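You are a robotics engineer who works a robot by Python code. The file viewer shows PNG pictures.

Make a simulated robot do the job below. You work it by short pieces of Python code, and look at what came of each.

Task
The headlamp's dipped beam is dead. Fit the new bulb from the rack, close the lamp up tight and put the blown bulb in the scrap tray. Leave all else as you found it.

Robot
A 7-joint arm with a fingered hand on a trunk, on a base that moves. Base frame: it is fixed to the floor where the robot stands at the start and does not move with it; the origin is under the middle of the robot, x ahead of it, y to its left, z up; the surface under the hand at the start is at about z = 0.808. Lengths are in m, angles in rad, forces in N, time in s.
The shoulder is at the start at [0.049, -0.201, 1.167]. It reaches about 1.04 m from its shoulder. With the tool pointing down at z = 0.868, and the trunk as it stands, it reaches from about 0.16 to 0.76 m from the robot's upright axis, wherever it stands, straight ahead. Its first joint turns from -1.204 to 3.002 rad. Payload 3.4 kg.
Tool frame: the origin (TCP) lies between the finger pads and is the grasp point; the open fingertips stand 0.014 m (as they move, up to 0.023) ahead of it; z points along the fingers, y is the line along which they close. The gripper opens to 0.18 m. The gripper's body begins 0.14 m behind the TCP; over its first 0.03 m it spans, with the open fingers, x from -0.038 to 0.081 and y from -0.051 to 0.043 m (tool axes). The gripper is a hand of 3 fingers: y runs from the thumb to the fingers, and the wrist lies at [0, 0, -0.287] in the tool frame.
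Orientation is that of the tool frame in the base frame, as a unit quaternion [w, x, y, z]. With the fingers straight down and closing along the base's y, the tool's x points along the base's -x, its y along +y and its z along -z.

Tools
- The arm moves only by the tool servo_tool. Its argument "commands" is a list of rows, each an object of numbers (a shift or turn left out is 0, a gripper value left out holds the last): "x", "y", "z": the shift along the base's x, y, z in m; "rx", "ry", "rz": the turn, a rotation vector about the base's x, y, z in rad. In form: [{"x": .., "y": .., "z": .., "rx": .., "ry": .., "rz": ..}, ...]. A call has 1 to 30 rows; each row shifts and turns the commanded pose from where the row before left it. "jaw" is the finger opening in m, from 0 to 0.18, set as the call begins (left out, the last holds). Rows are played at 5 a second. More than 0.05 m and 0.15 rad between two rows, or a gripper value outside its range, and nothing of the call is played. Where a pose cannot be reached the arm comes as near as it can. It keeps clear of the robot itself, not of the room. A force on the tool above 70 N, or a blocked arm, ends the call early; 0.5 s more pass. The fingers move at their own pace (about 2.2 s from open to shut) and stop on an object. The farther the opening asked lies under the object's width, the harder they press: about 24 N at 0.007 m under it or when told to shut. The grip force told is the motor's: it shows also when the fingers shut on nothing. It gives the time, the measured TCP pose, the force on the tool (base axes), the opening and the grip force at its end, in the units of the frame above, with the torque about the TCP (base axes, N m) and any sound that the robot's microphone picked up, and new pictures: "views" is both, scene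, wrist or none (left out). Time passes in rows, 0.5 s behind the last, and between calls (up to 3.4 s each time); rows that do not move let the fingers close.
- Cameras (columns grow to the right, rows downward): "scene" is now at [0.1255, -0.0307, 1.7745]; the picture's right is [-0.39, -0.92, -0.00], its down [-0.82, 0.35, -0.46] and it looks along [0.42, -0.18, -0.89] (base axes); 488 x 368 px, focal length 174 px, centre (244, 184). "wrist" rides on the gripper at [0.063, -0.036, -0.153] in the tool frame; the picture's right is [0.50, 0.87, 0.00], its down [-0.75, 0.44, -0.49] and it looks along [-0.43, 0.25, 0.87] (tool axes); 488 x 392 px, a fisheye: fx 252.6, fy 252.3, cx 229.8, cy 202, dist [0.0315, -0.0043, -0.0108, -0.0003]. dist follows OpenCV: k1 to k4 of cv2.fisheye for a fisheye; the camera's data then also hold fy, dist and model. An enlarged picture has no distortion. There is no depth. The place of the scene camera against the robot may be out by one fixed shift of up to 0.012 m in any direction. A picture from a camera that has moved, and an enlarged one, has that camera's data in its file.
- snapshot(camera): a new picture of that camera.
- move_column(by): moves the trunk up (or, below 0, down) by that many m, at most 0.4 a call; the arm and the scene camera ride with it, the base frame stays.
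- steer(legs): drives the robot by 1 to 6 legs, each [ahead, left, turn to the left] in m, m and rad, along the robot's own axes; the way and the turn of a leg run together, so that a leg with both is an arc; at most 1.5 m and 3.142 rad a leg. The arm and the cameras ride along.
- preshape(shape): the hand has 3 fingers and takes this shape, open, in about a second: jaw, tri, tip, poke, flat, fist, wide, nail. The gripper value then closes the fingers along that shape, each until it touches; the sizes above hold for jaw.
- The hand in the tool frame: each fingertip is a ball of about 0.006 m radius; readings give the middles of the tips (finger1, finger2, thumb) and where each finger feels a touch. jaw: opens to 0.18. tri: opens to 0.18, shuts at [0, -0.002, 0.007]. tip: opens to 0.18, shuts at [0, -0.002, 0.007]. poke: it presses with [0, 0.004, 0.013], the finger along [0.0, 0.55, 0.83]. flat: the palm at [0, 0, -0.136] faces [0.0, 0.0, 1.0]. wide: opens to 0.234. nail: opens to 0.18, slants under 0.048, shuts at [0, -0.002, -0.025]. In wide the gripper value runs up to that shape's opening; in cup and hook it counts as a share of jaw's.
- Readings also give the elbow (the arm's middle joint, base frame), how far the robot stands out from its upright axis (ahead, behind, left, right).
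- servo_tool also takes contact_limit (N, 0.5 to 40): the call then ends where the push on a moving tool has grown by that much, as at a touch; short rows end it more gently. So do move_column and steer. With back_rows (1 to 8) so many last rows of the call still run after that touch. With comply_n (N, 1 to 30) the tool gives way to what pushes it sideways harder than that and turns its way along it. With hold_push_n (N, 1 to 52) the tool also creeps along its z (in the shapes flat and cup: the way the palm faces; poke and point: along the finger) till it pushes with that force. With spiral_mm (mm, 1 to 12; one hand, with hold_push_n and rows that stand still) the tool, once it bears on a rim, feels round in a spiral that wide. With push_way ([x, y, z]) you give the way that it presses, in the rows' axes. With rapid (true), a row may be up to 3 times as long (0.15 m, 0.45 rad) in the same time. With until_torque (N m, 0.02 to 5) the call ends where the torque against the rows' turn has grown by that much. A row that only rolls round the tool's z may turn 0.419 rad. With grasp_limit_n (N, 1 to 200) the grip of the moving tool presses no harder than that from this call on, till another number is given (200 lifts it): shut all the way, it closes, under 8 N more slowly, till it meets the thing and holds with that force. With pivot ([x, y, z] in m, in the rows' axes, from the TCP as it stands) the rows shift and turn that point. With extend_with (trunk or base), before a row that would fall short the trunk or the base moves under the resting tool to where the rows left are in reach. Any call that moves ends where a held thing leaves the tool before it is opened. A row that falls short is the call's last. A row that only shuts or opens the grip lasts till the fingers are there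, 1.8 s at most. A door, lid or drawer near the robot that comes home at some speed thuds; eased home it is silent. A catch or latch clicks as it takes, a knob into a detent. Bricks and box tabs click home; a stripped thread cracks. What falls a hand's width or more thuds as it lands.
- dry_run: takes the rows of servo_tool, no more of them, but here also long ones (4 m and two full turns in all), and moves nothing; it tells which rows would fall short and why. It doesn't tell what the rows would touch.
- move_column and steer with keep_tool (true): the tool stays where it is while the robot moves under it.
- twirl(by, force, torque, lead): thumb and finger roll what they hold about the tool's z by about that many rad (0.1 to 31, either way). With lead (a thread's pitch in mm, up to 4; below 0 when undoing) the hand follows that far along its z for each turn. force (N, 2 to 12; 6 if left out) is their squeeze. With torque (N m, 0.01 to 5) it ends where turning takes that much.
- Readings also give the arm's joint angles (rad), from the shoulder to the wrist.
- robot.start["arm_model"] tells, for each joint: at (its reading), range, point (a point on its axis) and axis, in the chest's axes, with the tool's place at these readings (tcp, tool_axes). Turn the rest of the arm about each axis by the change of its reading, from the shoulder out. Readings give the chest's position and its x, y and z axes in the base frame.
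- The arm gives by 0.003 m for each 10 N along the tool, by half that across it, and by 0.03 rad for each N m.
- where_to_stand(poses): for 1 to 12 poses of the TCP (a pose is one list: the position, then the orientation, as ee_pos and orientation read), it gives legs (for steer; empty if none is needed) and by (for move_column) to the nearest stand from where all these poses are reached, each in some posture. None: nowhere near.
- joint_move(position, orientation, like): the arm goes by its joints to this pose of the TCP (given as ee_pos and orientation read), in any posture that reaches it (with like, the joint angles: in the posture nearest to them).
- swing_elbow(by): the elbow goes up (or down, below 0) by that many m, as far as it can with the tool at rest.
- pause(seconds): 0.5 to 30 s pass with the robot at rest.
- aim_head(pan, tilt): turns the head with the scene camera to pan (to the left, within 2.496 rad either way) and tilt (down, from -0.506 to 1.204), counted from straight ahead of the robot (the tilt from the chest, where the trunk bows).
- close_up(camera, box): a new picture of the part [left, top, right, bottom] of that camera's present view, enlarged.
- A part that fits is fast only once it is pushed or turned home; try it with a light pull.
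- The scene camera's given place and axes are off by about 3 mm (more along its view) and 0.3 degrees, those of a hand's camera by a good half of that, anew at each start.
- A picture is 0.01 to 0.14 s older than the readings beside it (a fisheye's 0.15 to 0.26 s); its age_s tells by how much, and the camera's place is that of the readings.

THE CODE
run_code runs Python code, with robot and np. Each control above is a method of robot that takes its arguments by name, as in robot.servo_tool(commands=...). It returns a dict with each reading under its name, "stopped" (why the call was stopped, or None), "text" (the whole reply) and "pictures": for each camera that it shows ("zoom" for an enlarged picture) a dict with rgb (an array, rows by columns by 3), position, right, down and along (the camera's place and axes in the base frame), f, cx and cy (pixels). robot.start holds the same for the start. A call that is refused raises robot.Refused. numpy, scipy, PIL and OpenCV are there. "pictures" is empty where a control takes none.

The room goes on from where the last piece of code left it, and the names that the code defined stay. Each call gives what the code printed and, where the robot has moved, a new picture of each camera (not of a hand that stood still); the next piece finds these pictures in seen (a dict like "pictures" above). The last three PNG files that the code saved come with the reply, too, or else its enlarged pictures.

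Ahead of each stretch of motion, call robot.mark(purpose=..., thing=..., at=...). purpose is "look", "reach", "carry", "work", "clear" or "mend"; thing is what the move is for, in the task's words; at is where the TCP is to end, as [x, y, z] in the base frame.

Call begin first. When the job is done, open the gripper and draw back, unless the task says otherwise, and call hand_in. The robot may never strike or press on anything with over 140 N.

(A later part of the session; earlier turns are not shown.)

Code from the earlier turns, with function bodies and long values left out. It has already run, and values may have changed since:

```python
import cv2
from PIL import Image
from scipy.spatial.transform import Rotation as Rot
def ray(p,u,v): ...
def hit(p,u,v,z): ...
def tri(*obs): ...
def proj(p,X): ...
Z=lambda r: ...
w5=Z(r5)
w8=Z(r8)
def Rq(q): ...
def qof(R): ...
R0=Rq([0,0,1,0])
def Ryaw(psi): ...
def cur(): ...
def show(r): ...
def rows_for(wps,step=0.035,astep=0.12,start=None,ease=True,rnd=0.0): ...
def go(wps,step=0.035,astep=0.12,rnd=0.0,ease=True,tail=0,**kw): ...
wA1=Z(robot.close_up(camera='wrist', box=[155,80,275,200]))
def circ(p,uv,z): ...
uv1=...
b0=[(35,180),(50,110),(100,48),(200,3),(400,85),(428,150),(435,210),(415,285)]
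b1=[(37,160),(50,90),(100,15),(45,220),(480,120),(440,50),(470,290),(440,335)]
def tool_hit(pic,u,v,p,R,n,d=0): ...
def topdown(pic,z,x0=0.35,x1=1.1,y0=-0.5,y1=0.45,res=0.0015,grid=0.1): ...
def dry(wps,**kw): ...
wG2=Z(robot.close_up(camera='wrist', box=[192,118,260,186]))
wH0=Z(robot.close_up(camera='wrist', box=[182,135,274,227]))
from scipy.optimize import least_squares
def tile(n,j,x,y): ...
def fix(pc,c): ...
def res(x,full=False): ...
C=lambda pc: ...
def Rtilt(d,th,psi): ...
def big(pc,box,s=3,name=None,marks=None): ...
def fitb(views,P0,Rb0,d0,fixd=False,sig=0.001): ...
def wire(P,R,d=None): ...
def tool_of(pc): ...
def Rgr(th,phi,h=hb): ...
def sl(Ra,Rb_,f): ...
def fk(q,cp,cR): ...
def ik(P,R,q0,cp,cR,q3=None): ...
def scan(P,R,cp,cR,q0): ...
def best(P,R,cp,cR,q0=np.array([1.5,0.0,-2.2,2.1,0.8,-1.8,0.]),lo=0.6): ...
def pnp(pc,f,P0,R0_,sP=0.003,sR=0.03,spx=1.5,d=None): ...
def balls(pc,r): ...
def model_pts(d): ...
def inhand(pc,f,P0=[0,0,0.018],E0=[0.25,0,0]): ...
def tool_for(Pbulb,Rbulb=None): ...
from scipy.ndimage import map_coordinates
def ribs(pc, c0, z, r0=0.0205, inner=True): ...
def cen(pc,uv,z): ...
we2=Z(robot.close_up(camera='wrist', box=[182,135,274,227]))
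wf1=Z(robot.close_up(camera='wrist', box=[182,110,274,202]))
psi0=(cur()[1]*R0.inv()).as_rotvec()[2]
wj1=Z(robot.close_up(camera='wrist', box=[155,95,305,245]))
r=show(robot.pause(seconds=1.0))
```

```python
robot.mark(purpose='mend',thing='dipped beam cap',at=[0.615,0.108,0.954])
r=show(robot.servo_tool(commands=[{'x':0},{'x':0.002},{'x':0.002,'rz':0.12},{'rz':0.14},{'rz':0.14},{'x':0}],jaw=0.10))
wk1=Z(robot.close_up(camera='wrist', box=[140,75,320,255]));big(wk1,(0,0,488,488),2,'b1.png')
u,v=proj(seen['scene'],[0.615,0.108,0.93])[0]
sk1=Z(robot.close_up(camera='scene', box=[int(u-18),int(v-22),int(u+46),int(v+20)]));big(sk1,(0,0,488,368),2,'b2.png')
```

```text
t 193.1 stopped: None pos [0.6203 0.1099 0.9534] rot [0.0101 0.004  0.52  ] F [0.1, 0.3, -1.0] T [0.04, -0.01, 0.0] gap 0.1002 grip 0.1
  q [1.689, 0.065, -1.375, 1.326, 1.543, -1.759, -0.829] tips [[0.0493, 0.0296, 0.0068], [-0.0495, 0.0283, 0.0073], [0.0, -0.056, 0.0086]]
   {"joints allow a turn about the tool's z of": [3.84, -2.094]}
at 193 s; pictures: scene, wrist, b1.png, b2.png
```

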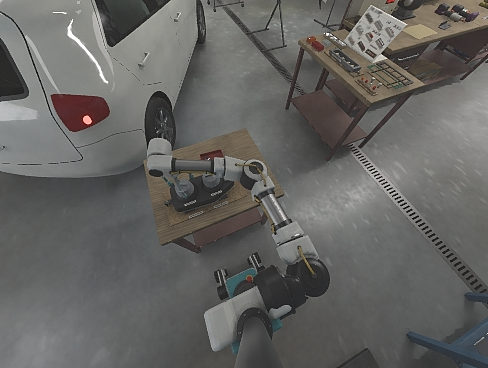

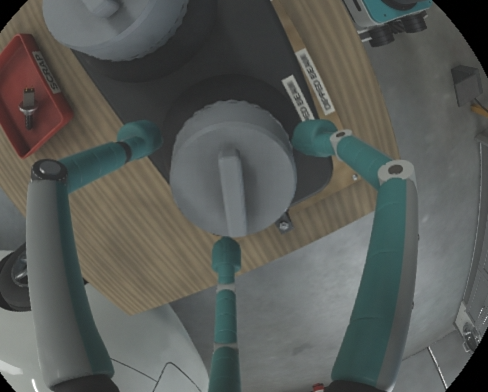

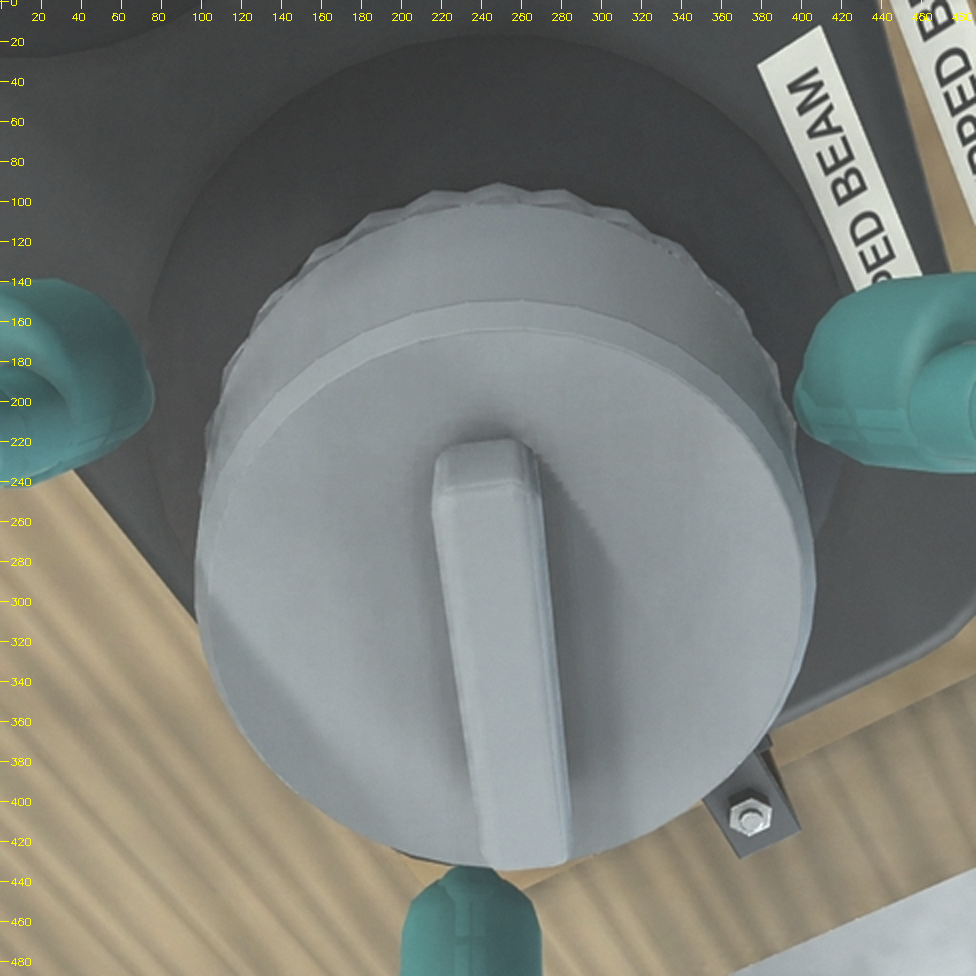

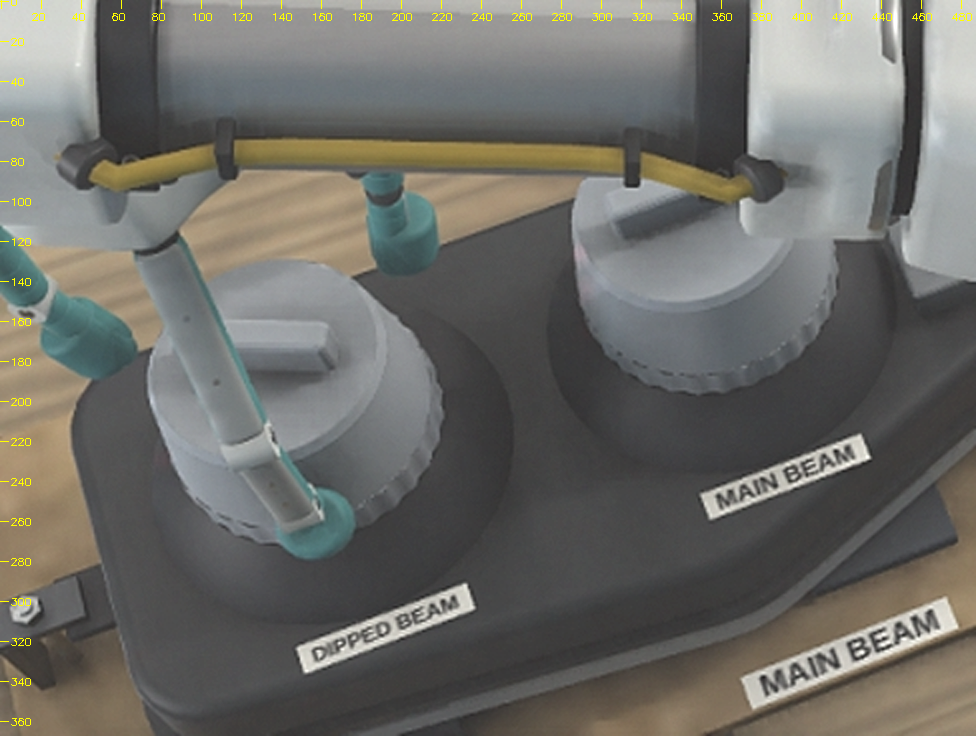

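```python
ct=[(255,149),(175,168),(115,225),(97,295),(115,362),(170,415),(250,434),(330,415),(388,360),(407,290),(390,222),(335,170)]
bo=[(245,16),(170,33),(105,88),(75,150),(80,230),(320,33),(385,85),(415,140)]
sk=[(248,90),(215,95),(183,106),(155,124),(132,148),(282,94),(314,105),(342,123),(366,148)]
for z in (0.965,0.968,0.971): print('cap',z,circ(C(wk1),ct,z),'orig',circ(C(wA1),uv1,z))
for z in (0.89,0.895): print('boss',z,circ(C(wk1),bo,z))
def ridge(pc,a,b,z=0.985):
    d=hit(C(pc),*b,z)-hit(C(pc),*a,z);return round(np.arctan2(d[1],d[0]),3)
print('now',ridge(wk1,(216,255),(240,424)),ridge(wk1,(266,246),(284,420)),'orig',ridge(wA1,(138,378),(333,219)),ridge(wA1,(170,411),(358,258)),ridge(w8,(100,228),(326,340)))
print(tool_of(wk1)[0])
```

```text
cap 0.965 (array([0.6171, 0.1089]), np.float64(0.041), 0.00024) orig (array([0.6177, 0.1083]), np.float64(0.0405), 0.00053)
cap 0.968 (array([0.6164, 0.1076]), np.float64(0.0401), 0.00023) orig (array([0.6171, 0.1091]), np.float64(0.0399), 0.00052)
cap 0.971 (array([0.6157, 0.1063]), np.float64(0.0393), 0.00023) orig (array([0.6165, 0.1098]), np.float64(0.0392), 0.00051)
boss 0.89 (array([0.6159, 0.1055]), np.float64(0.0633), 0.00044)
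boss 0.895 (array([0.6152, 0.1041]), np.float64(0.0619), 0.00043)
now 1.156 1.161 orig 1.577 1.592 1.568
[0.6203 0.1081 0.9553]
at 193 s; pictures: none, as the robot has not moved
```

```python
for z in (0.915,0.92,0.925): print('skirt',z,circ(C(wk1),sk+[(110,190),(100,245),(388,188)],z),'orig',circ(C(wA1),sk1,z))
r=show(robot.servo_tool(commands=[{'x':-0.003,'y':-0.0007,'rx':-0.004},{'x':-0.002,'y':-0.0005,'rx':-0.003}]))
r=show(robot.servo_tool(commands=[{'x':0}]*4,jaw=0.06))
psi0=(cur()[1]*R0.inv()).as_rotvec()[2]
robot.mark(purpose='work',thing='dipped beam cap',at=[0.6155,0.1085,0.952])
r=show(robot.servo_tool(commands=[{'rz':-0.05},{'rz':-0.1}]+[{'rz':-0.15,'z':-0.0001}]*14+[{'rz':-0.08}],until_torque=0.6))
print('turned',psi0-(cur()[1]*R0.inv()).as_rotvec()[2]);print(r['text'][:200])
```

```text
Traceback (most recent call last):
  File "code95", line 2, in <module>
    for z in (0.915,0.92,0.925): print('skirt',z,circ(C(wk1),sk+[(110,190),(100,245),(388,188)],z),'orig',circ(C(wA1),sk1,z))
                                                                                                          ~~~~^^^^^^^^^^^^^^
  File "code10", line 6, in circ
    pts=np.array([hit(p,u,v,z) for u,v in uv])
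                                   ^^^
ValueError: too many values to unpack (expected 2)
at 193 s; pictures: none, as the robot has not moved
```

```python
r=show(robot.servo_tool(commands=[{'x':-0.003,'y':-0.0007,'rx':-0.004},{'x':-0.002,'y':-0.0005,'rx':-0.003}]))
r=show(robot.servo_tool(commands=[{'x':0}]*4,jaw=0.06))
psi0=(cur()[1]*R0.inv()).as_rotvec()[2]
robot.mark(purpose='work',thing='dipped beam cap',at=[0.6155,0.1085,0.952])
r=show(robot.servo_tool(commands=[{'rz':-0.05},{'rz':-0.1}]+[{'rz':-0.15,'z':-0.0001}]*14+[{'rz':-0.08}],until_torque=0.6))
print('turned',psi0-(cur()[1]*R0.inv()).as_rotvec()[2]);print(r['text'][:200])
```

```text
t 194.1 stopped: None pos [0.6147 0.1079 0.954 ] rot [0.   0.   0.52] F [0.0, -0.3, -0.3] T [0.0, 0.01, -0.01] gap 0.1002 grip 0.1
  q [1.689, 0.072, -1.377, 1.351, 1.541, -1.766, -0.812] tips [[0.0493, 0.0296, 0.0068], [-0.0495, 0.0283, 0.0073], [0.0, -0.056, 0.0086]]
   {"joints allow a turn about the tool's z of": [3.84, -2.094]}
t 195.6 stopped: None pos [0.6167 0.1071 0.9538] rot [0.004  0.002  0.5176] F [0.4, -2.1, 0.7] T [0.09, 0.08, -0.14] gap 0.0771 grip 23.7
  q [1.688, 0.073, -1.375, 1.351, 1.543, -1.765, -0.81] tips [[0.0392, 0.0244, 0.0077], [-0.039, 0.0236, 0.0071], [0.0002, -0.0427, 0.0056]]
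   {'mean force': [-0.23, -0.65, 0.03], 'touch': [[0.0368, 0.0216, 0.0067], [-0.0372, 0.021, 0.0073], [0.0002, -0.0406, 0.0072]], "joints allow a turn about the tool's z of": [3.84, -2.094]}
t 196.8 stopped: stopped in row 4: the torque grew by the amount asked; the commanded pose is now the measured one pos [0.614  0.1068 0.9543] rot [-0.002   0.      0.3638] F [-1.7, -2.6, -0.1] T [-0.02, -0.04, 0.66] gap 0.0763 grip 24.6
  q [1.691, 0.072, -1.382, 1.351, 1.545, -1.766, -0.651] tips [[0.0397, 0.0192, 0.0073], [-0.0372, 0.0269, 0.0068], [0.0002, -0.0427, 0.0056]]
   {'touch': [[0.038, 0.0171, 0.0068], [-0.0342, 0.0253, 0.0069], [0.0, -0.0403, 0.0071]], "joints allow a turn about the tool's z of": [3.665, -2.269], 'stopped in row 4': 'the torque grew by the amount asked; the commanded pose is now the measured one'}
turned 0.15377860596846987
t: 196.8
ee_pos: [0.614, 0.1068, 0.9543]
orientation: [0.0, -0.181, 0.984, -0.001]
wrist_force: [-1.7, -2.6, -0.1]
ft_torque: [-0.02, -0.04, 0.66]
finger_gap: 0.0763
gripper_force: 24.6
shape: jaw
fin
at 197 s; pictures: scene, wrist
```

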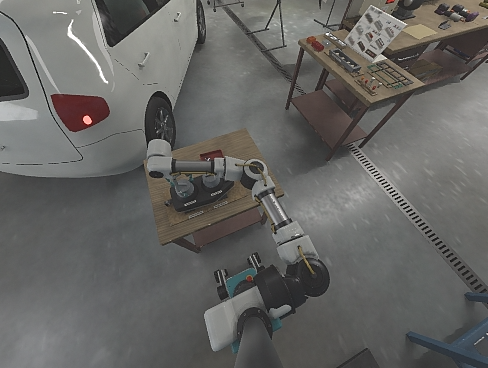

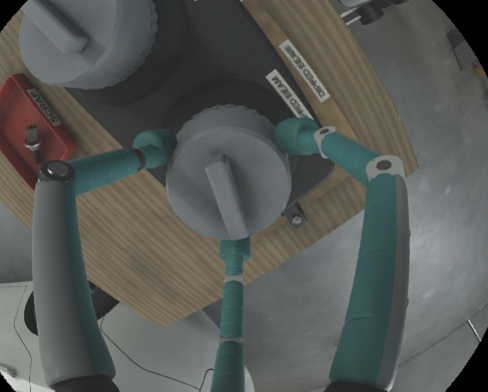

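```python
def edgefit(pc,c0,r0,z,span=0.002,amask=None,sign=0,sig=1.0,ell=False):
    g=cv2.GaussianBlur(pc['rgb'].astype(float).mean(2),(0,0),0.8);H,W=g.shape;A=np.linspace(0,2*np.pi,360,endpoint=False);c=np.array(c0,float);r_=r0
    for it in range(6):
        sp=span if it<3 else span/2
        rr=np.linspace(r_-sp,r_+sp,61)
        P=np.stack([c[0]+np.outer(np.cos(A),rr),c[1]+np.outer(np.sin(A),rr),np.full((360,61),z)],-1).reshape(-1,3)
        uv=proj(pc,P);I=map_coordinates(g,[uv[:,1],uv[:,0]],order=1).reshape(360,61)
        ins=((uv[:,0]>2)&(uv[:,0]<W-3)&(uv[:,1]>2)&(uv[:,1]<H-3)).reshape(360,61).all(1)
        d=np.gradient(cv2.GaussianBlur(I,(0,0),sigmaX=2,sigmaY=sig),axis=1);d=np.abs(d) if sign==0 else d*sign
        k_=d[:,2:-2].argmax(1)+2;e=rr[k_];w=(d.max(1)>0.02)*ins*1.0
        if amask is not None: w=w*amask(uv.reshape(360,61,2)[:,30])
        M=np.c_[np.ones(360),np.cos(A),np.sin(A)];ww=w.copy()
        for j in range(10):
            k=np.linalg.lstsq(M*ww[:,None],e*ww,rcond=None)[0];rs=e-M@k;ww=w/np.sqrt(1+(rs/0.00015)**2)
        c=c+k[1:];r_=k[0]
    pts=np.c_[c[0]+r_*np.cos(A),c[1]+r_*np.sin(A),np.full(360,z)]
    return c,r_,int((w*(abs(rs)<0.0003)).sum()),proj(pc,pts)
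out={}
for n,pc,ctop,rtop,cb,rb_ in (('far',w5,None,0,None,0),('orig',wA1,None,0,None,0),('now',wk1,None,0,None,0)):
    q=C(pc)
    tp={'far':[(220,172),(130,205),(82,280),(95,365),(160,420),(230,429),(310,405),(360,345),(368,290),(340,225)],'orig':uv1,'now':ct}[n]
    bp={'far':b0,'orig':b1,'now':bo}[n]
    c1=circ(q,tp,0.968);c2=circ(q,bp,0.89)
    a=edgefit(q,c1[0],c1[1],0.968,span=0.001);b=edgefit(q,c2[0],c2[1],0.89,span=0.002,sign=1)
    zc=q['position'][2];out[n]=(a[1]/(zc-0.968),b[1]/(zc-0.89),zc)
    print(n,a[:3],b[:3],out[n])
    big(pc,(0,0,488,488),2,'e_%s.png'%n,[a[3],b[3]])
```

```text
far (array([0.6154, 0.1071]), np.float64(0.03990422935862031), 346) (array([0.616 , 0.1073]), np.float64(0.06560722593237059), 205) (np.float64(0.12219623743097786), np.float64(0.16216990500449163), np.float64(1.2945585765777778))
orig (array([0.6167, 0.1088]), np.float64(0.0395493725185587), 350) (array([0.6169, 0.1085]), np.float64(0.06518298621585726), 145) (np.float64(0.20296731088914002), np.float64(0.23889163733446872), np.float64(1.1628558728265381))
now (array([0.6163, 0.1074]), np.float64(0.03977021714292675), 320) (array([0.6155, 0.1058]), np.float64(0.06335093476633895), 133) (np.float64(0.28330731376568813), np.float64(0.2900971217131079), np.float64(1.1083783637432638))
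at 197 s; pictures: e_far.png, e_orig.png, e_now.png
```

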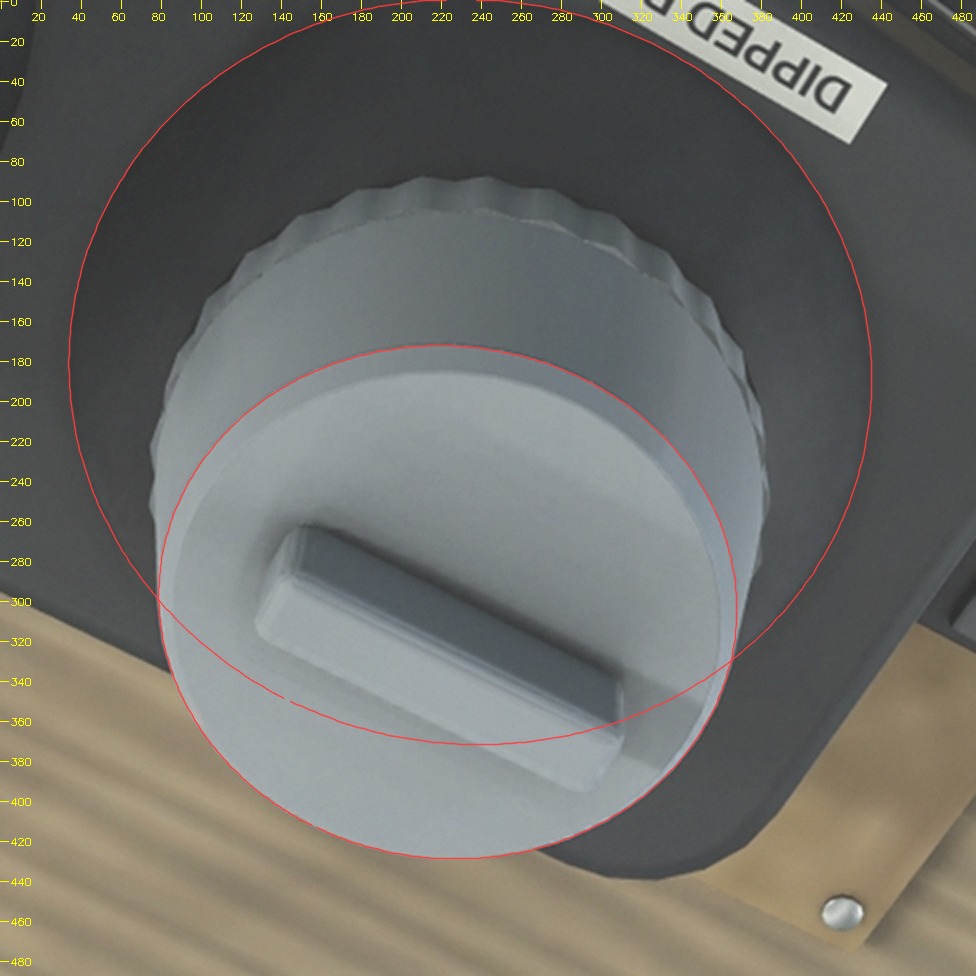

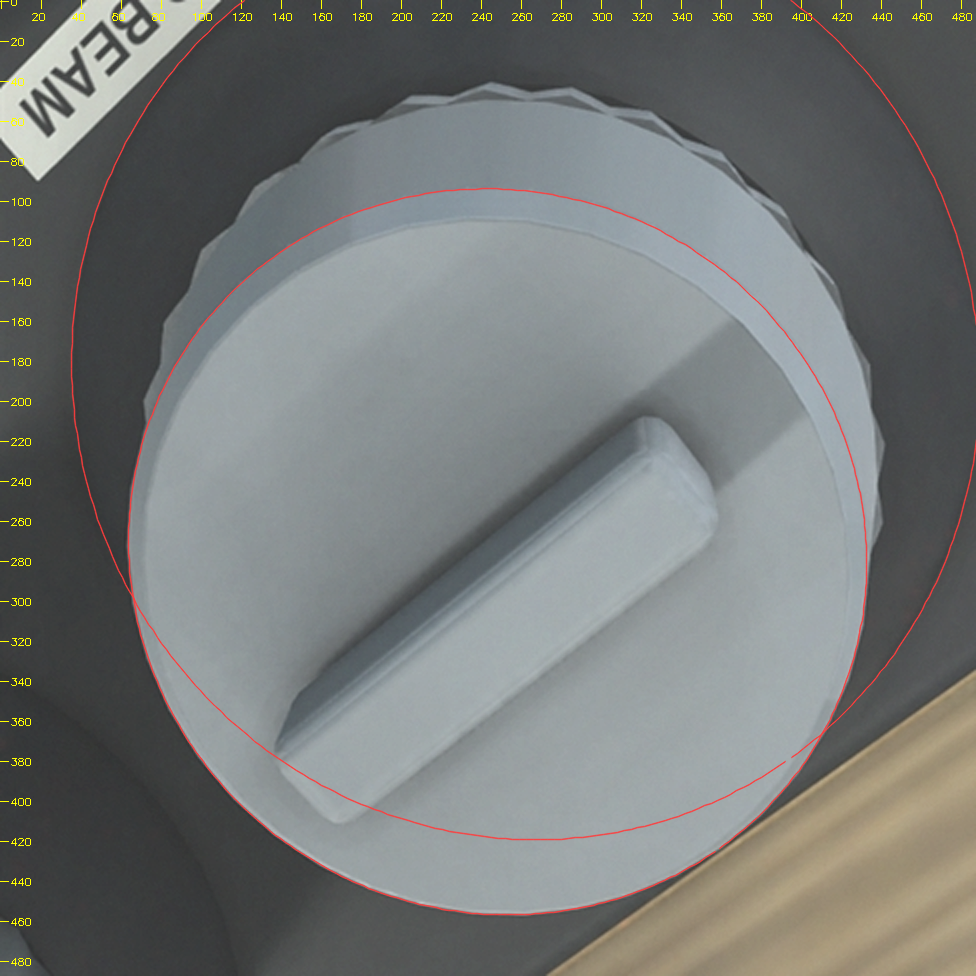

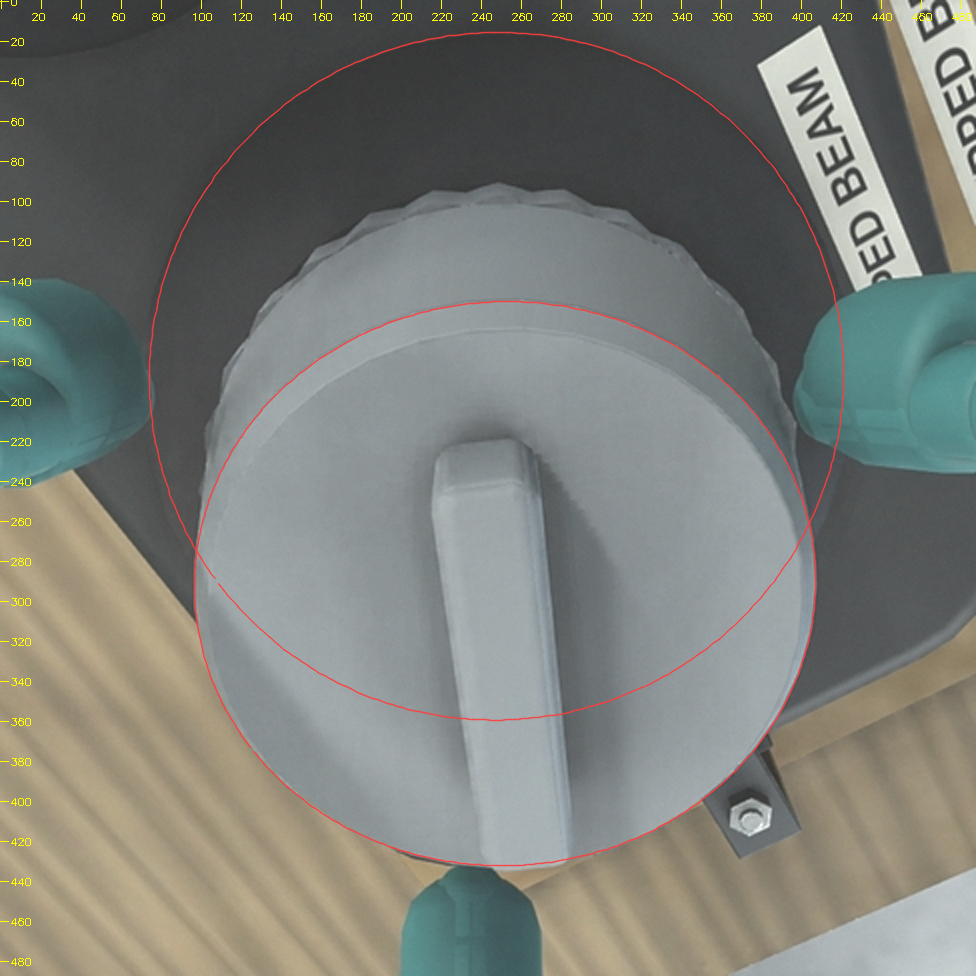

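```python
import glob,os
wk=None
fs=sorted(glob.glob('*_wrist.png'));print(fs)
im=Image.open(fs[5]);print(im.info)
print([f for f in sorted(os.listdir('.')) if not f.endswith('.png')][:20])
```

```text
[]
Traceback (most recent call last):
  File "code98", line 5, in <module>
    im=Image.open(fs[5]);print(im.info)
                  ~~^^^
IndexError: list index out of range
at 197 s; pictures: none, as the robot has not moved
```

```python
print(os.getcwd());fs=sorted(os.listdir('.'));print(len(fs),fs[:60])
```

```text
/workdir/runs/start0
19 ['.link', '.mark', '.new', '.shown', 'b1.png', 'b2.png', 'b3.png', 'cal.png', 'e_far.png', 'e_now.png', 'e_orig.png', 'f1.png', 'f2.png', 'floor.png', 'now.json', 'pics', 'printed.txt', 'td0.png', 'td1.png']
at 197 s; pictures: none, as the robot has not moved
```

```python
fs=sorted(os.listdir('pics'));print(len(fs),fs[:50],fs[-14:])
f_=[f for f in fs if 'wrist' in f][5];print(f_,Image.open('pics/'+f_).info)
```

```text
398 ['000_scene.json', '000_scene.png', '000_wrist.json', '000_wrist.png', '001_scene.json', '001_scene.png', '001_wrist.json', '001_wrist.png', '002_zoom.json', '002_zoom.png', '003_zoom.json', '003_zoom.png', '004_zoom.json', '004_zoom.png', '005_zoom.json', '005_zoom.png', '006_zoom.json', '006_zoom.png', '007_zoom.json', '007_zoom.png', '008_zoom.json', '008_zoom.png', '009_zoom.json', '009_zoom.png', '010_zoom.json', '010_zoom.png', '011_zoom.json', '011_zoom.png', '012_zoom.json', '012_zoom.png', '013_zoom.json', '013_zoom.png', '014_zoom.json', '014_zoom.png', '015_zoom.json', '015_zoom.png', '016_zoom.json', '016_zoom.png', '018_scene.json', '018_scene.png', '018_wrist.json', '018_wrist.png', '020_wrist.json', '020_wrist.png', '021_scene.json', '021_scene.png', '021_wrist.json', '021_wrist.png', '022_zoom.json',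 '022_zoom.png'] ['219_wrist.json', '219_wrist.png', '221_zoom.json', '221_zoom.png', '222_zoom.json', '222_zoom.png', '223_scene.json', '223_scene.png', '223_wrist.json', '223_wrist.png', '227_scene.json', '227_scene.png', '227_wrist.json', '227_wrist.png']
018_wrist.png {}
at 197 s; pictures: none, as the robot has not moved
```

```python
import json
def load(n):
    d=json.load(open('pics/%s.json'%n));d={k:(np.array(v,float) if isinstance(v,list) else v) for k,v in d.items()}
    d['rgb']=np.array(Image.open('pics/%s.png'%n).convert('RGB'));return d
ws=[f[:-4] for f in fs if f.endswith('wrist.png')]
for n in ws[3:18]+ws[-9:]:
    try:
        pc=load(n);p,R=tool_of(pc);print(n,p,round((R*R0.inv()).as_rotvec()[2],3))
    except Exception as e: print(n,e,open('pics/%s.json'%n).read()[:300])
```

```text
020_wrist [0.6319 0.1111 1.0091] -1.198
021_wrist [0.6319 0.1111 1.0091] -1.198
027_wrist [0.6157 0.1092 0.9545] -1.204
029_wrist [0.6139 0.1079 0.9532] -0.445
031_wrist [0.6143 0.1067 0.9552] 0.575
033_wrist [0.6179 0.1068 0.9567] 2.361
036_wrist [0.6181 0.1074 0.9574] -2.843
038_wrist [0.6166 0.1075 0.9608] -0.349
040_wrist [0.6159 0.1058 0.9646] 2.37
044_wrist [0.6159 0.1058 0.9646] 2.37
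047_wrist [0.6262 0.0177 1.0601] 1.801
052_wrist [ 0.6898 -0.3101  0.866 ] 0.194
054_wrist [ 0.6894 -0.3107  0.8449] 0.196
062_wrist [0.6182 0.1058 0.9974] -2.602
068_wrist [0.618  0.1083 0.9404] -2.598
190_wrist [0.6176 0.1092 0.9363] -2.38
196_wrist [ 0.6877 -0.3121  0.9079] 0.19
204_wrist [0.6175 0.1058 1.016 ] 2.548
207_wrist [0.617  0.1069 0.9605] 2.549
209_wrist [0.6176 0.1076 0.9574] -3.001
214_wrist [0.6091 0.1086 0.9556] 0.126
219_wrist [0.6091 0.1086 0.9555] 0.129
223_wrist [0.6203 0.1081 0.9553] 0.521
227_wrist [0.6141 0.1078 0.9554] 0.36
at 197 s; pictures: none, as the robot has not moved
```

```python
hm=np.ones((392,488),np.uint8)
for pl in ([(22,155),(110,115),(170,112),(185,168),(80,210),(120,392),(18,392)],[(268,110),(345,110),(428,155),(425,392),(318,392),(360,200),(275,175)],[(203,225),(258,225),(258,392),(203,392)]):
    cv2.fillPoly(hm,[np.array(pl,np.int32)],0)
cv2.circle(hm,(229,172),80,0,-1)
def grid(x0,x1,y0,y1,z,s=0.001):
    X,Y=np.meshgrid(np.arange(x0,x1,s),np.arange(y0,y1,s));return np.c_[X.ravel(),Y.ravel(),np.full(X.size,z)]
def hp(pc):
    g=np.log(pc['rgb'].astype(float).mean(2)+10);return cv2.GaussianBlur(g,(0,0),0.9)-cv2.GaussianBlur(g,(0,0),4)
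def vis(pc,P,hous=True):
    uv=proj(pc,P);ok=(uv[:,0]>6)&(uv[:,0]<481)&(uv[:,1]>6)&(uv[:,1]<385)
    ok&=hm[uv[:,1].clip(0,391).astype(int),uv[:,0].clip(0,487).astype(int)]>0
    o=pc['position']
    for z in (0.85,0.889):
        Q=o+(P-o)*((z-o[2])/(P[:,2]-o[2]))[:,None]
        ok&=~((P[:,2]<0.84)&(Q[:,0]>0.52)&(Q[:,0]<0.705)&(Q[:,1]>-0.2)&(Q[:,1]<0.215))
    for z in (0.92,0.945,0.97,0.985):
        Q=o+(P-o)*((z-o[2])/(P[:,2]-o[2]))[:,None];ok&=np.hypot(Q[:,0]-0.616,Q[:,1]+0.039)>0.052
    return ok
PW=np.vstack([grid(0.485,0.52,-0.21,0.265,0.808),grid(0.52,0.725,0.235,0.265,0.808),grid(0.705,0.725,-0.21,0.235,0.808),grid(0.532,0.56,-0.08,0.15,0.889),grid(0.73,0.99,0.0,0.31,0.80,0.002)])
def register(A,B):
    P=PW[vis(A,PW)&vis(B,PW)];ua=proj(A,P);Ia=map_coordinates(hp(A),[ua[:,1],ua[:,0]],order=3);gb=hp(B)
    from scipy.ndimage import spline_filter
    gb=spline_filter(gb)
    def mv(x):
        q=dict(B);q['position']=B['position']+x[:3];Rm=Rot.from_rotvec(x[3:6])
        for k in ('right','down','along'): q[k]=Rm.apply(B[k])
        return q
    def rs(x):
        u=proj(mv(x),P);return np.r_[(map_coordinates(gb,[u[:,1],u[:,0]],order=3,prefilter=False)*x[6]-Ia)/0.03,x[:3]/0.003,x[3:6]/0.005]
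    bs=None
    for dx in (-0.002,0,0.002):
        for dy in (-0.002,0,0.002):
            s=least_squares(rs,np.r_[dx,dy,0,0,0,0,1],x_scale=[.001]*3+[.003]*3+[.1],loss='soft_l1',max_nfev=25,diff_step=None)
            if bs is None or s.cost<bs.cost: bs=s
    return mv(bs.x),bs.x,len(P),bs.cost/len(P)
def captop(pc):
    p,R=tool_of(pc)
    c,r_,n,pl=edgefit(pc,[0.6163,0.1075],0.0398,0.968,span=0.0025)
    h=(pc['position'][2]-0.968)*0.0398/r_
    cc=pc['position'][:2]+(c-pc['position'][:2])*0.0398/r_
    return pc['position'][2]-h,cc,n,pl
for a_,b_ in (('031_wrist','223_wrist'),('031_wrist','227_wrist'),('036_wrist','209_wrist'),('033_wrist','207_wrist'),('027_wrist','029_wrist'),('029_wrist','031_wrist'),('029_wrist','219_wrist')):
    A=C(load(a_));B,x,n,c=register(A,C(load(b_)));za,ca,na,pa=captop(A);zb_,cb,nb,pb=captop(B)
    print(a_,b_,x.round(4),n,round(c,3),'| dz mm',round((zb_-za)*1e3,2),'dxy',((cb-ca)*1e3).round(2),na,nb)
    if b_=='223_wrist': Image.fromarray(np.hstack([big(A,(150,95,310,255),3,None,[pa]),big(B,(150,95,310,255),3,None,[pb])])).save('b1.png')
```

```text
031_wrist 223_wrist [-0.0012  0.0003  0.0006 -0.0021  0.0012 -0.0024  0.9979] 13221 0.021 | dz mm -1.35 dxy [-0.01  0.05] 252 267
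031_wrist 227_wrist [-0.     -0.0002  0.0012 -0.0004  0.0012 -0.0145  0.9998] 12426 0.04 | dz mm -0.78 dxy [-0.04 -0.15] 252 255
036_wrist 209_wrist [ 0.0007  0.0029 -0.0019 -0.0091 -0.0002  0.0033  0.9417] 11443 0.186 | dz mm -2.08 dxy [0.43 1.18] 236 258
033_wrist 207_wrist [ 0.0016  0.0023  0.0008 -0.0025  0.0001  0.0166  0.9858] 11323 0.03 | dz mm 1.87 dxy [0.19 0.06] 278 224
027_wrist 029_wrist [ 0.0026  0.002   0.0023 -0.0049  0.0039 -0.0152  1.0009] 11079 0.118 | dz mm 0.8 dxy [-0.08 -0.54] 269 250
029_wrist 031_wrist [-0.002   0.0014 -0.0016 -0.0047 -0.0085  0.0014  1.0018] 11395 0.088 | dz mm 4.83 dxy [-4.59  0.12] 210 223
029_wrist 219_wrist [-0.0012 -0.0007 -0.001  -0.0037 -0.0063  0.0124  1.0062] 15682 0.08 | dz mm 5.03 dxy [-4.52 -0.22] 210 228
at 197 s; pictures: b1.png
```

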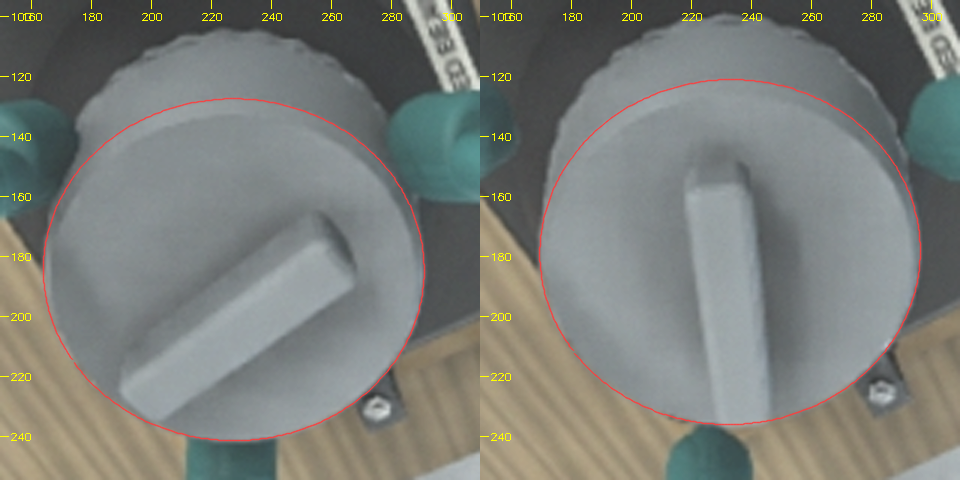

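```python
wl0=Z(robot.close_up(camera='wrist', box=[140,75,320,255]))
r=show(robot.servo_tool(commands=[{'rz':-0.02}]*6+[{'x':0}]*2,until_torque=0.27))
print(r['text'][:120])
wl1=Z(robot.close_up(camera='wrist', box=[140,75,320,255]))
def td(pc,z=0.985): return topdown(C(pc),z,x0=0.566,x1=0.666,y0=0.058,y1=0.158,res=0.0003,grid=0)
Image.fromarray(np.hstack([np.clip(td(x)*1.5,0,255).astype(np.uint8) for x in (wk1,wl0,wl1)])).save('b1.png')
```

```text
t 197.9 stopped: stopped in row 4: the torque grew by the amount asked; the commanded pose is now the measured one pos [0.6149 0.1059 0.9543] rot [-0.002   0.004   0.3822] F [-3.3, -3.8, 0.1] T [0.0, 0.0, 0.97] gap 0.0762 grip 23.8
  q [1.689, 0.07, -1.379, 1.349, 1.545, -1.77, -0.672] tips [[0.0392, 0.0209, 0.0068], [-0.0389, 0.0247, 0.0067], [0.0002, -0.0427, 0.0056]]
   {'touch': [[0.0362, 0.0191, 0.0078], [-0.0358, 0.0234, 0.0067], [0.0002, -0.0404, 0.0063]], "joints allow a turn about the tool's z of": [3.665, -2.269], 'stopped in row 4': 'the torque grew by the amount asked; the commanded pose is now the measured one'}
t: 197.9
ee_pos: [0.6149, 0.1059, 0.9543]
orientation: [-0.002, -0.19, 0.982, -0.001]
wrist_force: [-3.3, -3.8, 0.1]
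ft_
at 198 s; pictures: scene, wrist, b1.png
```

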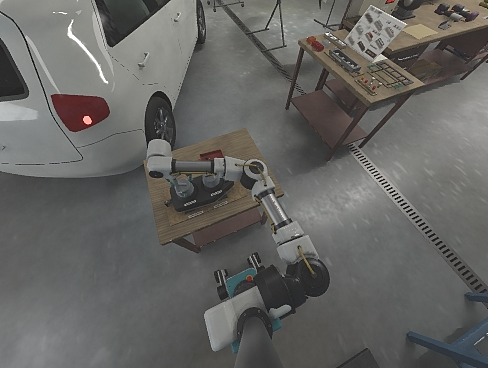

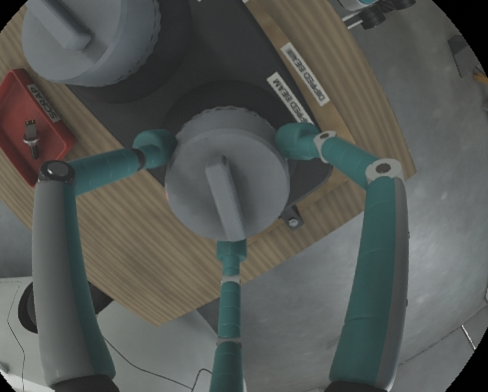

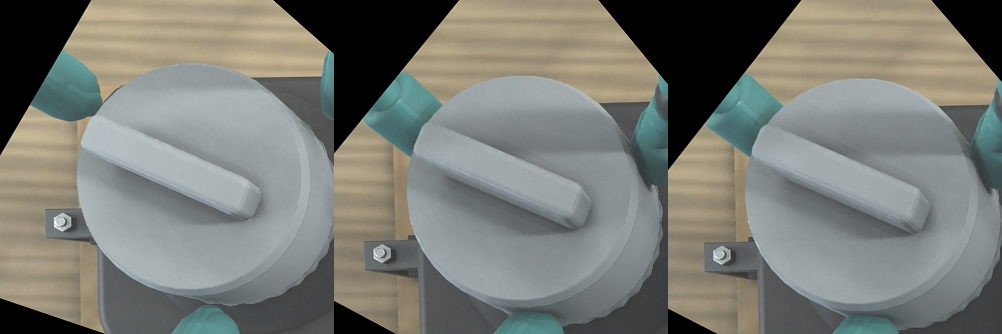

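```python
robot.mark(purpose='clear',thing='dipped beam cap',at=[0.575,0.10,1.10])
r=show(robot.servo_tool(commands=[{'rz':0.03},{'x':0},{'z':0.008},{'z':0.022},{'z':0.035,'x':-0.003},{'z':0.04,'x':-0.014,'y':-0.002},{'z':0.03,'x':-0.016,'y':-0.003},{'z':0.01,'x':-0.007}],jaw=0.12))
a=Z(robot.close_up(camera='wrist', box=[40,40,340,280]))
b=Z(robot.close_up(camera='scene', box=[140,125,290,250]))
# collar height: before and after
for n,pc in (('orig',wG2),('orig grip',wH0),('now',wf1),('now grip',we2)):
    uv={'orig':(242,265),'orig grip':(241,268),'now':(261,290),'now grip':(251,290)}[n]
    print(n,ribs(C(pc),cen(C(pc),uv,0.945),0.945))
```

```text
t 200.5 stopped: None pos [0.5758 0.1006 1.0988] rot [-0.002   0.002   0.3763] F [0.8, 0.1, -0.4] T [0.01, 0.0, 0.02] gap 0.119 grip 0.1
  q [2.019, 0.098, -1.44, 1.358, 1.88, -1.801, -0.625] tips [[0.0568, 0.0321, 0.0067], [-0.0579, 0.0331, 0.0074], [-0.0001, -0.0664, 0.0073]]
   {"joints allow a turn about the tool's z of": [4.014, -2.269]}
orig (array([0.6157, 0.1073]), np.float64(0.0198), 18, np.float64(0.091), np.float64(0.0))
orig grip (array([0.6159, 0.1064]), np.float64(0.02), 18, np.float64(0.094), np.float64(-0.058))
now (array([0.6166, 0.1057]), np.float64(0.02), 18, np.float64(0.094), np.float64(0.021))
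now grip (array([0.6174, 0.1056]), np.float64(0.02), 18, np.float64(0.098), np.float64(0.009))
at 200 s; pictures: scene, wrist, 233_zoom.png, 234_zoom.png
```

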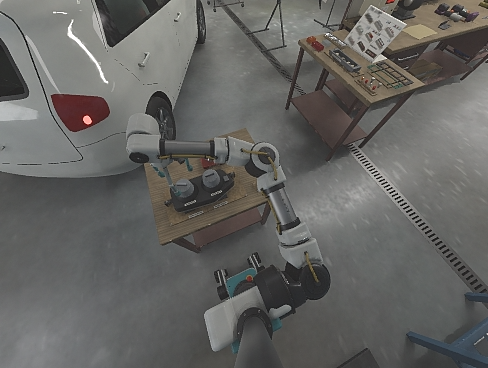

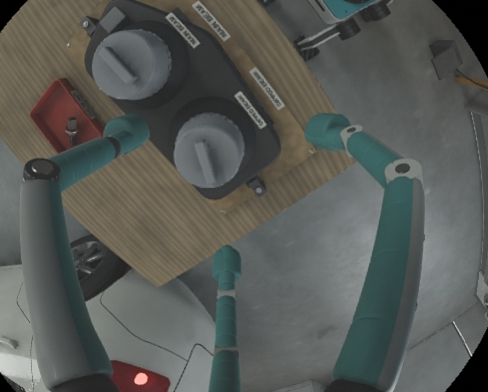

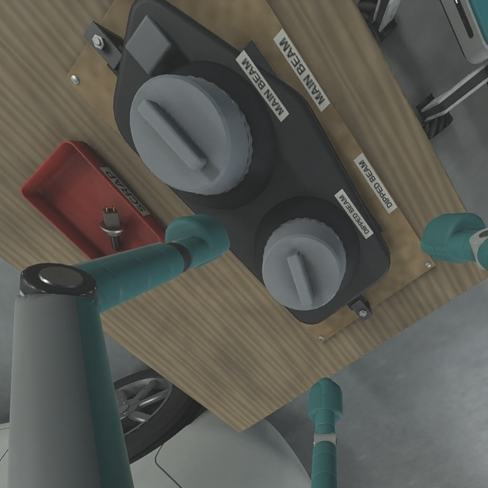

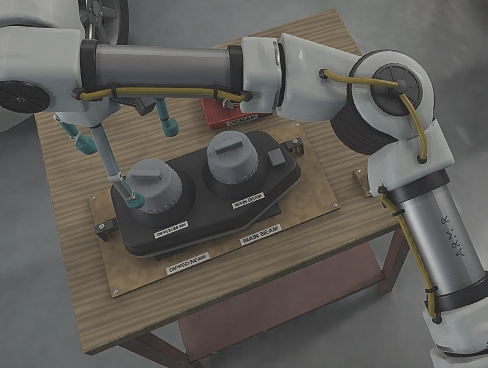

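```python
A=C(load('068_wrist'));Bm=C(load('190_wrist'));B,x,n,c=register(A,Bm);print(x.round(4),n,c)
q=dict(C(we2));q['position']=q['position']+x[:3]
for k in ('right','down','along'): q[k]=Rot.from_rotvec(x[3:6]).apply(q[k])
ra=edgefit(C(wH0),[0.6159,0.1064],0.0240,0.945,span=0.0012,sign=-1);rb=edgefit(q,cen(q,(251,290),0.945),0.0240,0.945,span=0.0012,sign=-1)
print(ra[:3],rb[:3],'dz mm',(q['position'][2]-0.945)*(1-ra[1]/rb[1])*1e3)
ia=ribs(C(wH0),ra[0],0.945);ib=ribs(q,rb[0],0.945);print(ia,ib)
Image.fromarray(np.hstack([big(wH0,(0,0,488,488),1,None,[ra[3]]),big(we2,(0,0,488,488),1,None,[rb[3]])])).save('b1.png')
```

```text
[-0.0041  0.0003 -0.0016  0.0044 -0.0083  0.0051  0.9398] 14016 0.3663127346432862
(array([0.6159, 0.1064]), np.float64(0.023995898309682233), 360) (array([0.6152, 0.1075]), np.float64(0.023641606273023866), 341) dz mm -2.1450654726806047
(array([0.6159, 0.1064]), np.float64(0.02), 18, np.float64(0.095), np.float64(-0.057)) (array([0.6152, 0.1074]), np.float64(0.0197), 18, np.float64(0.09), np.float64(0.012))
at 200 s; pictures: b1.png
```

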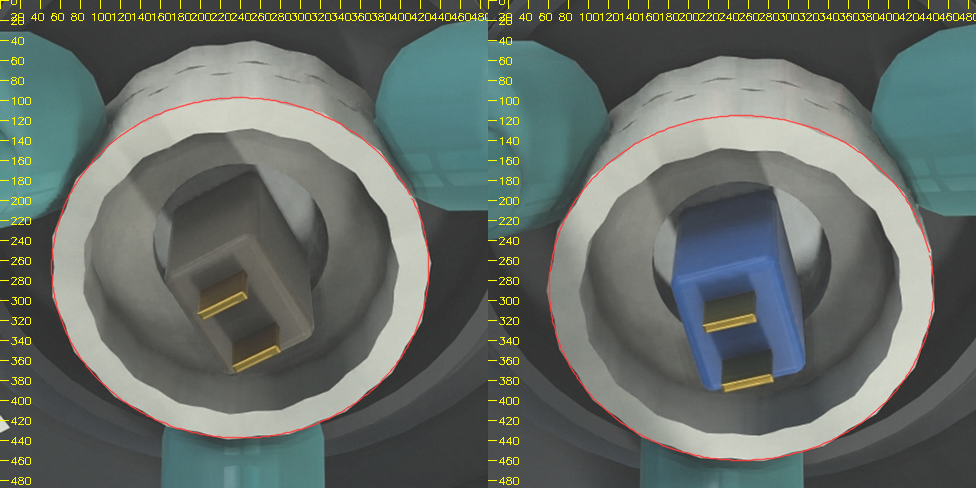

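Request:
hand_in()

```text
Handed in.
```

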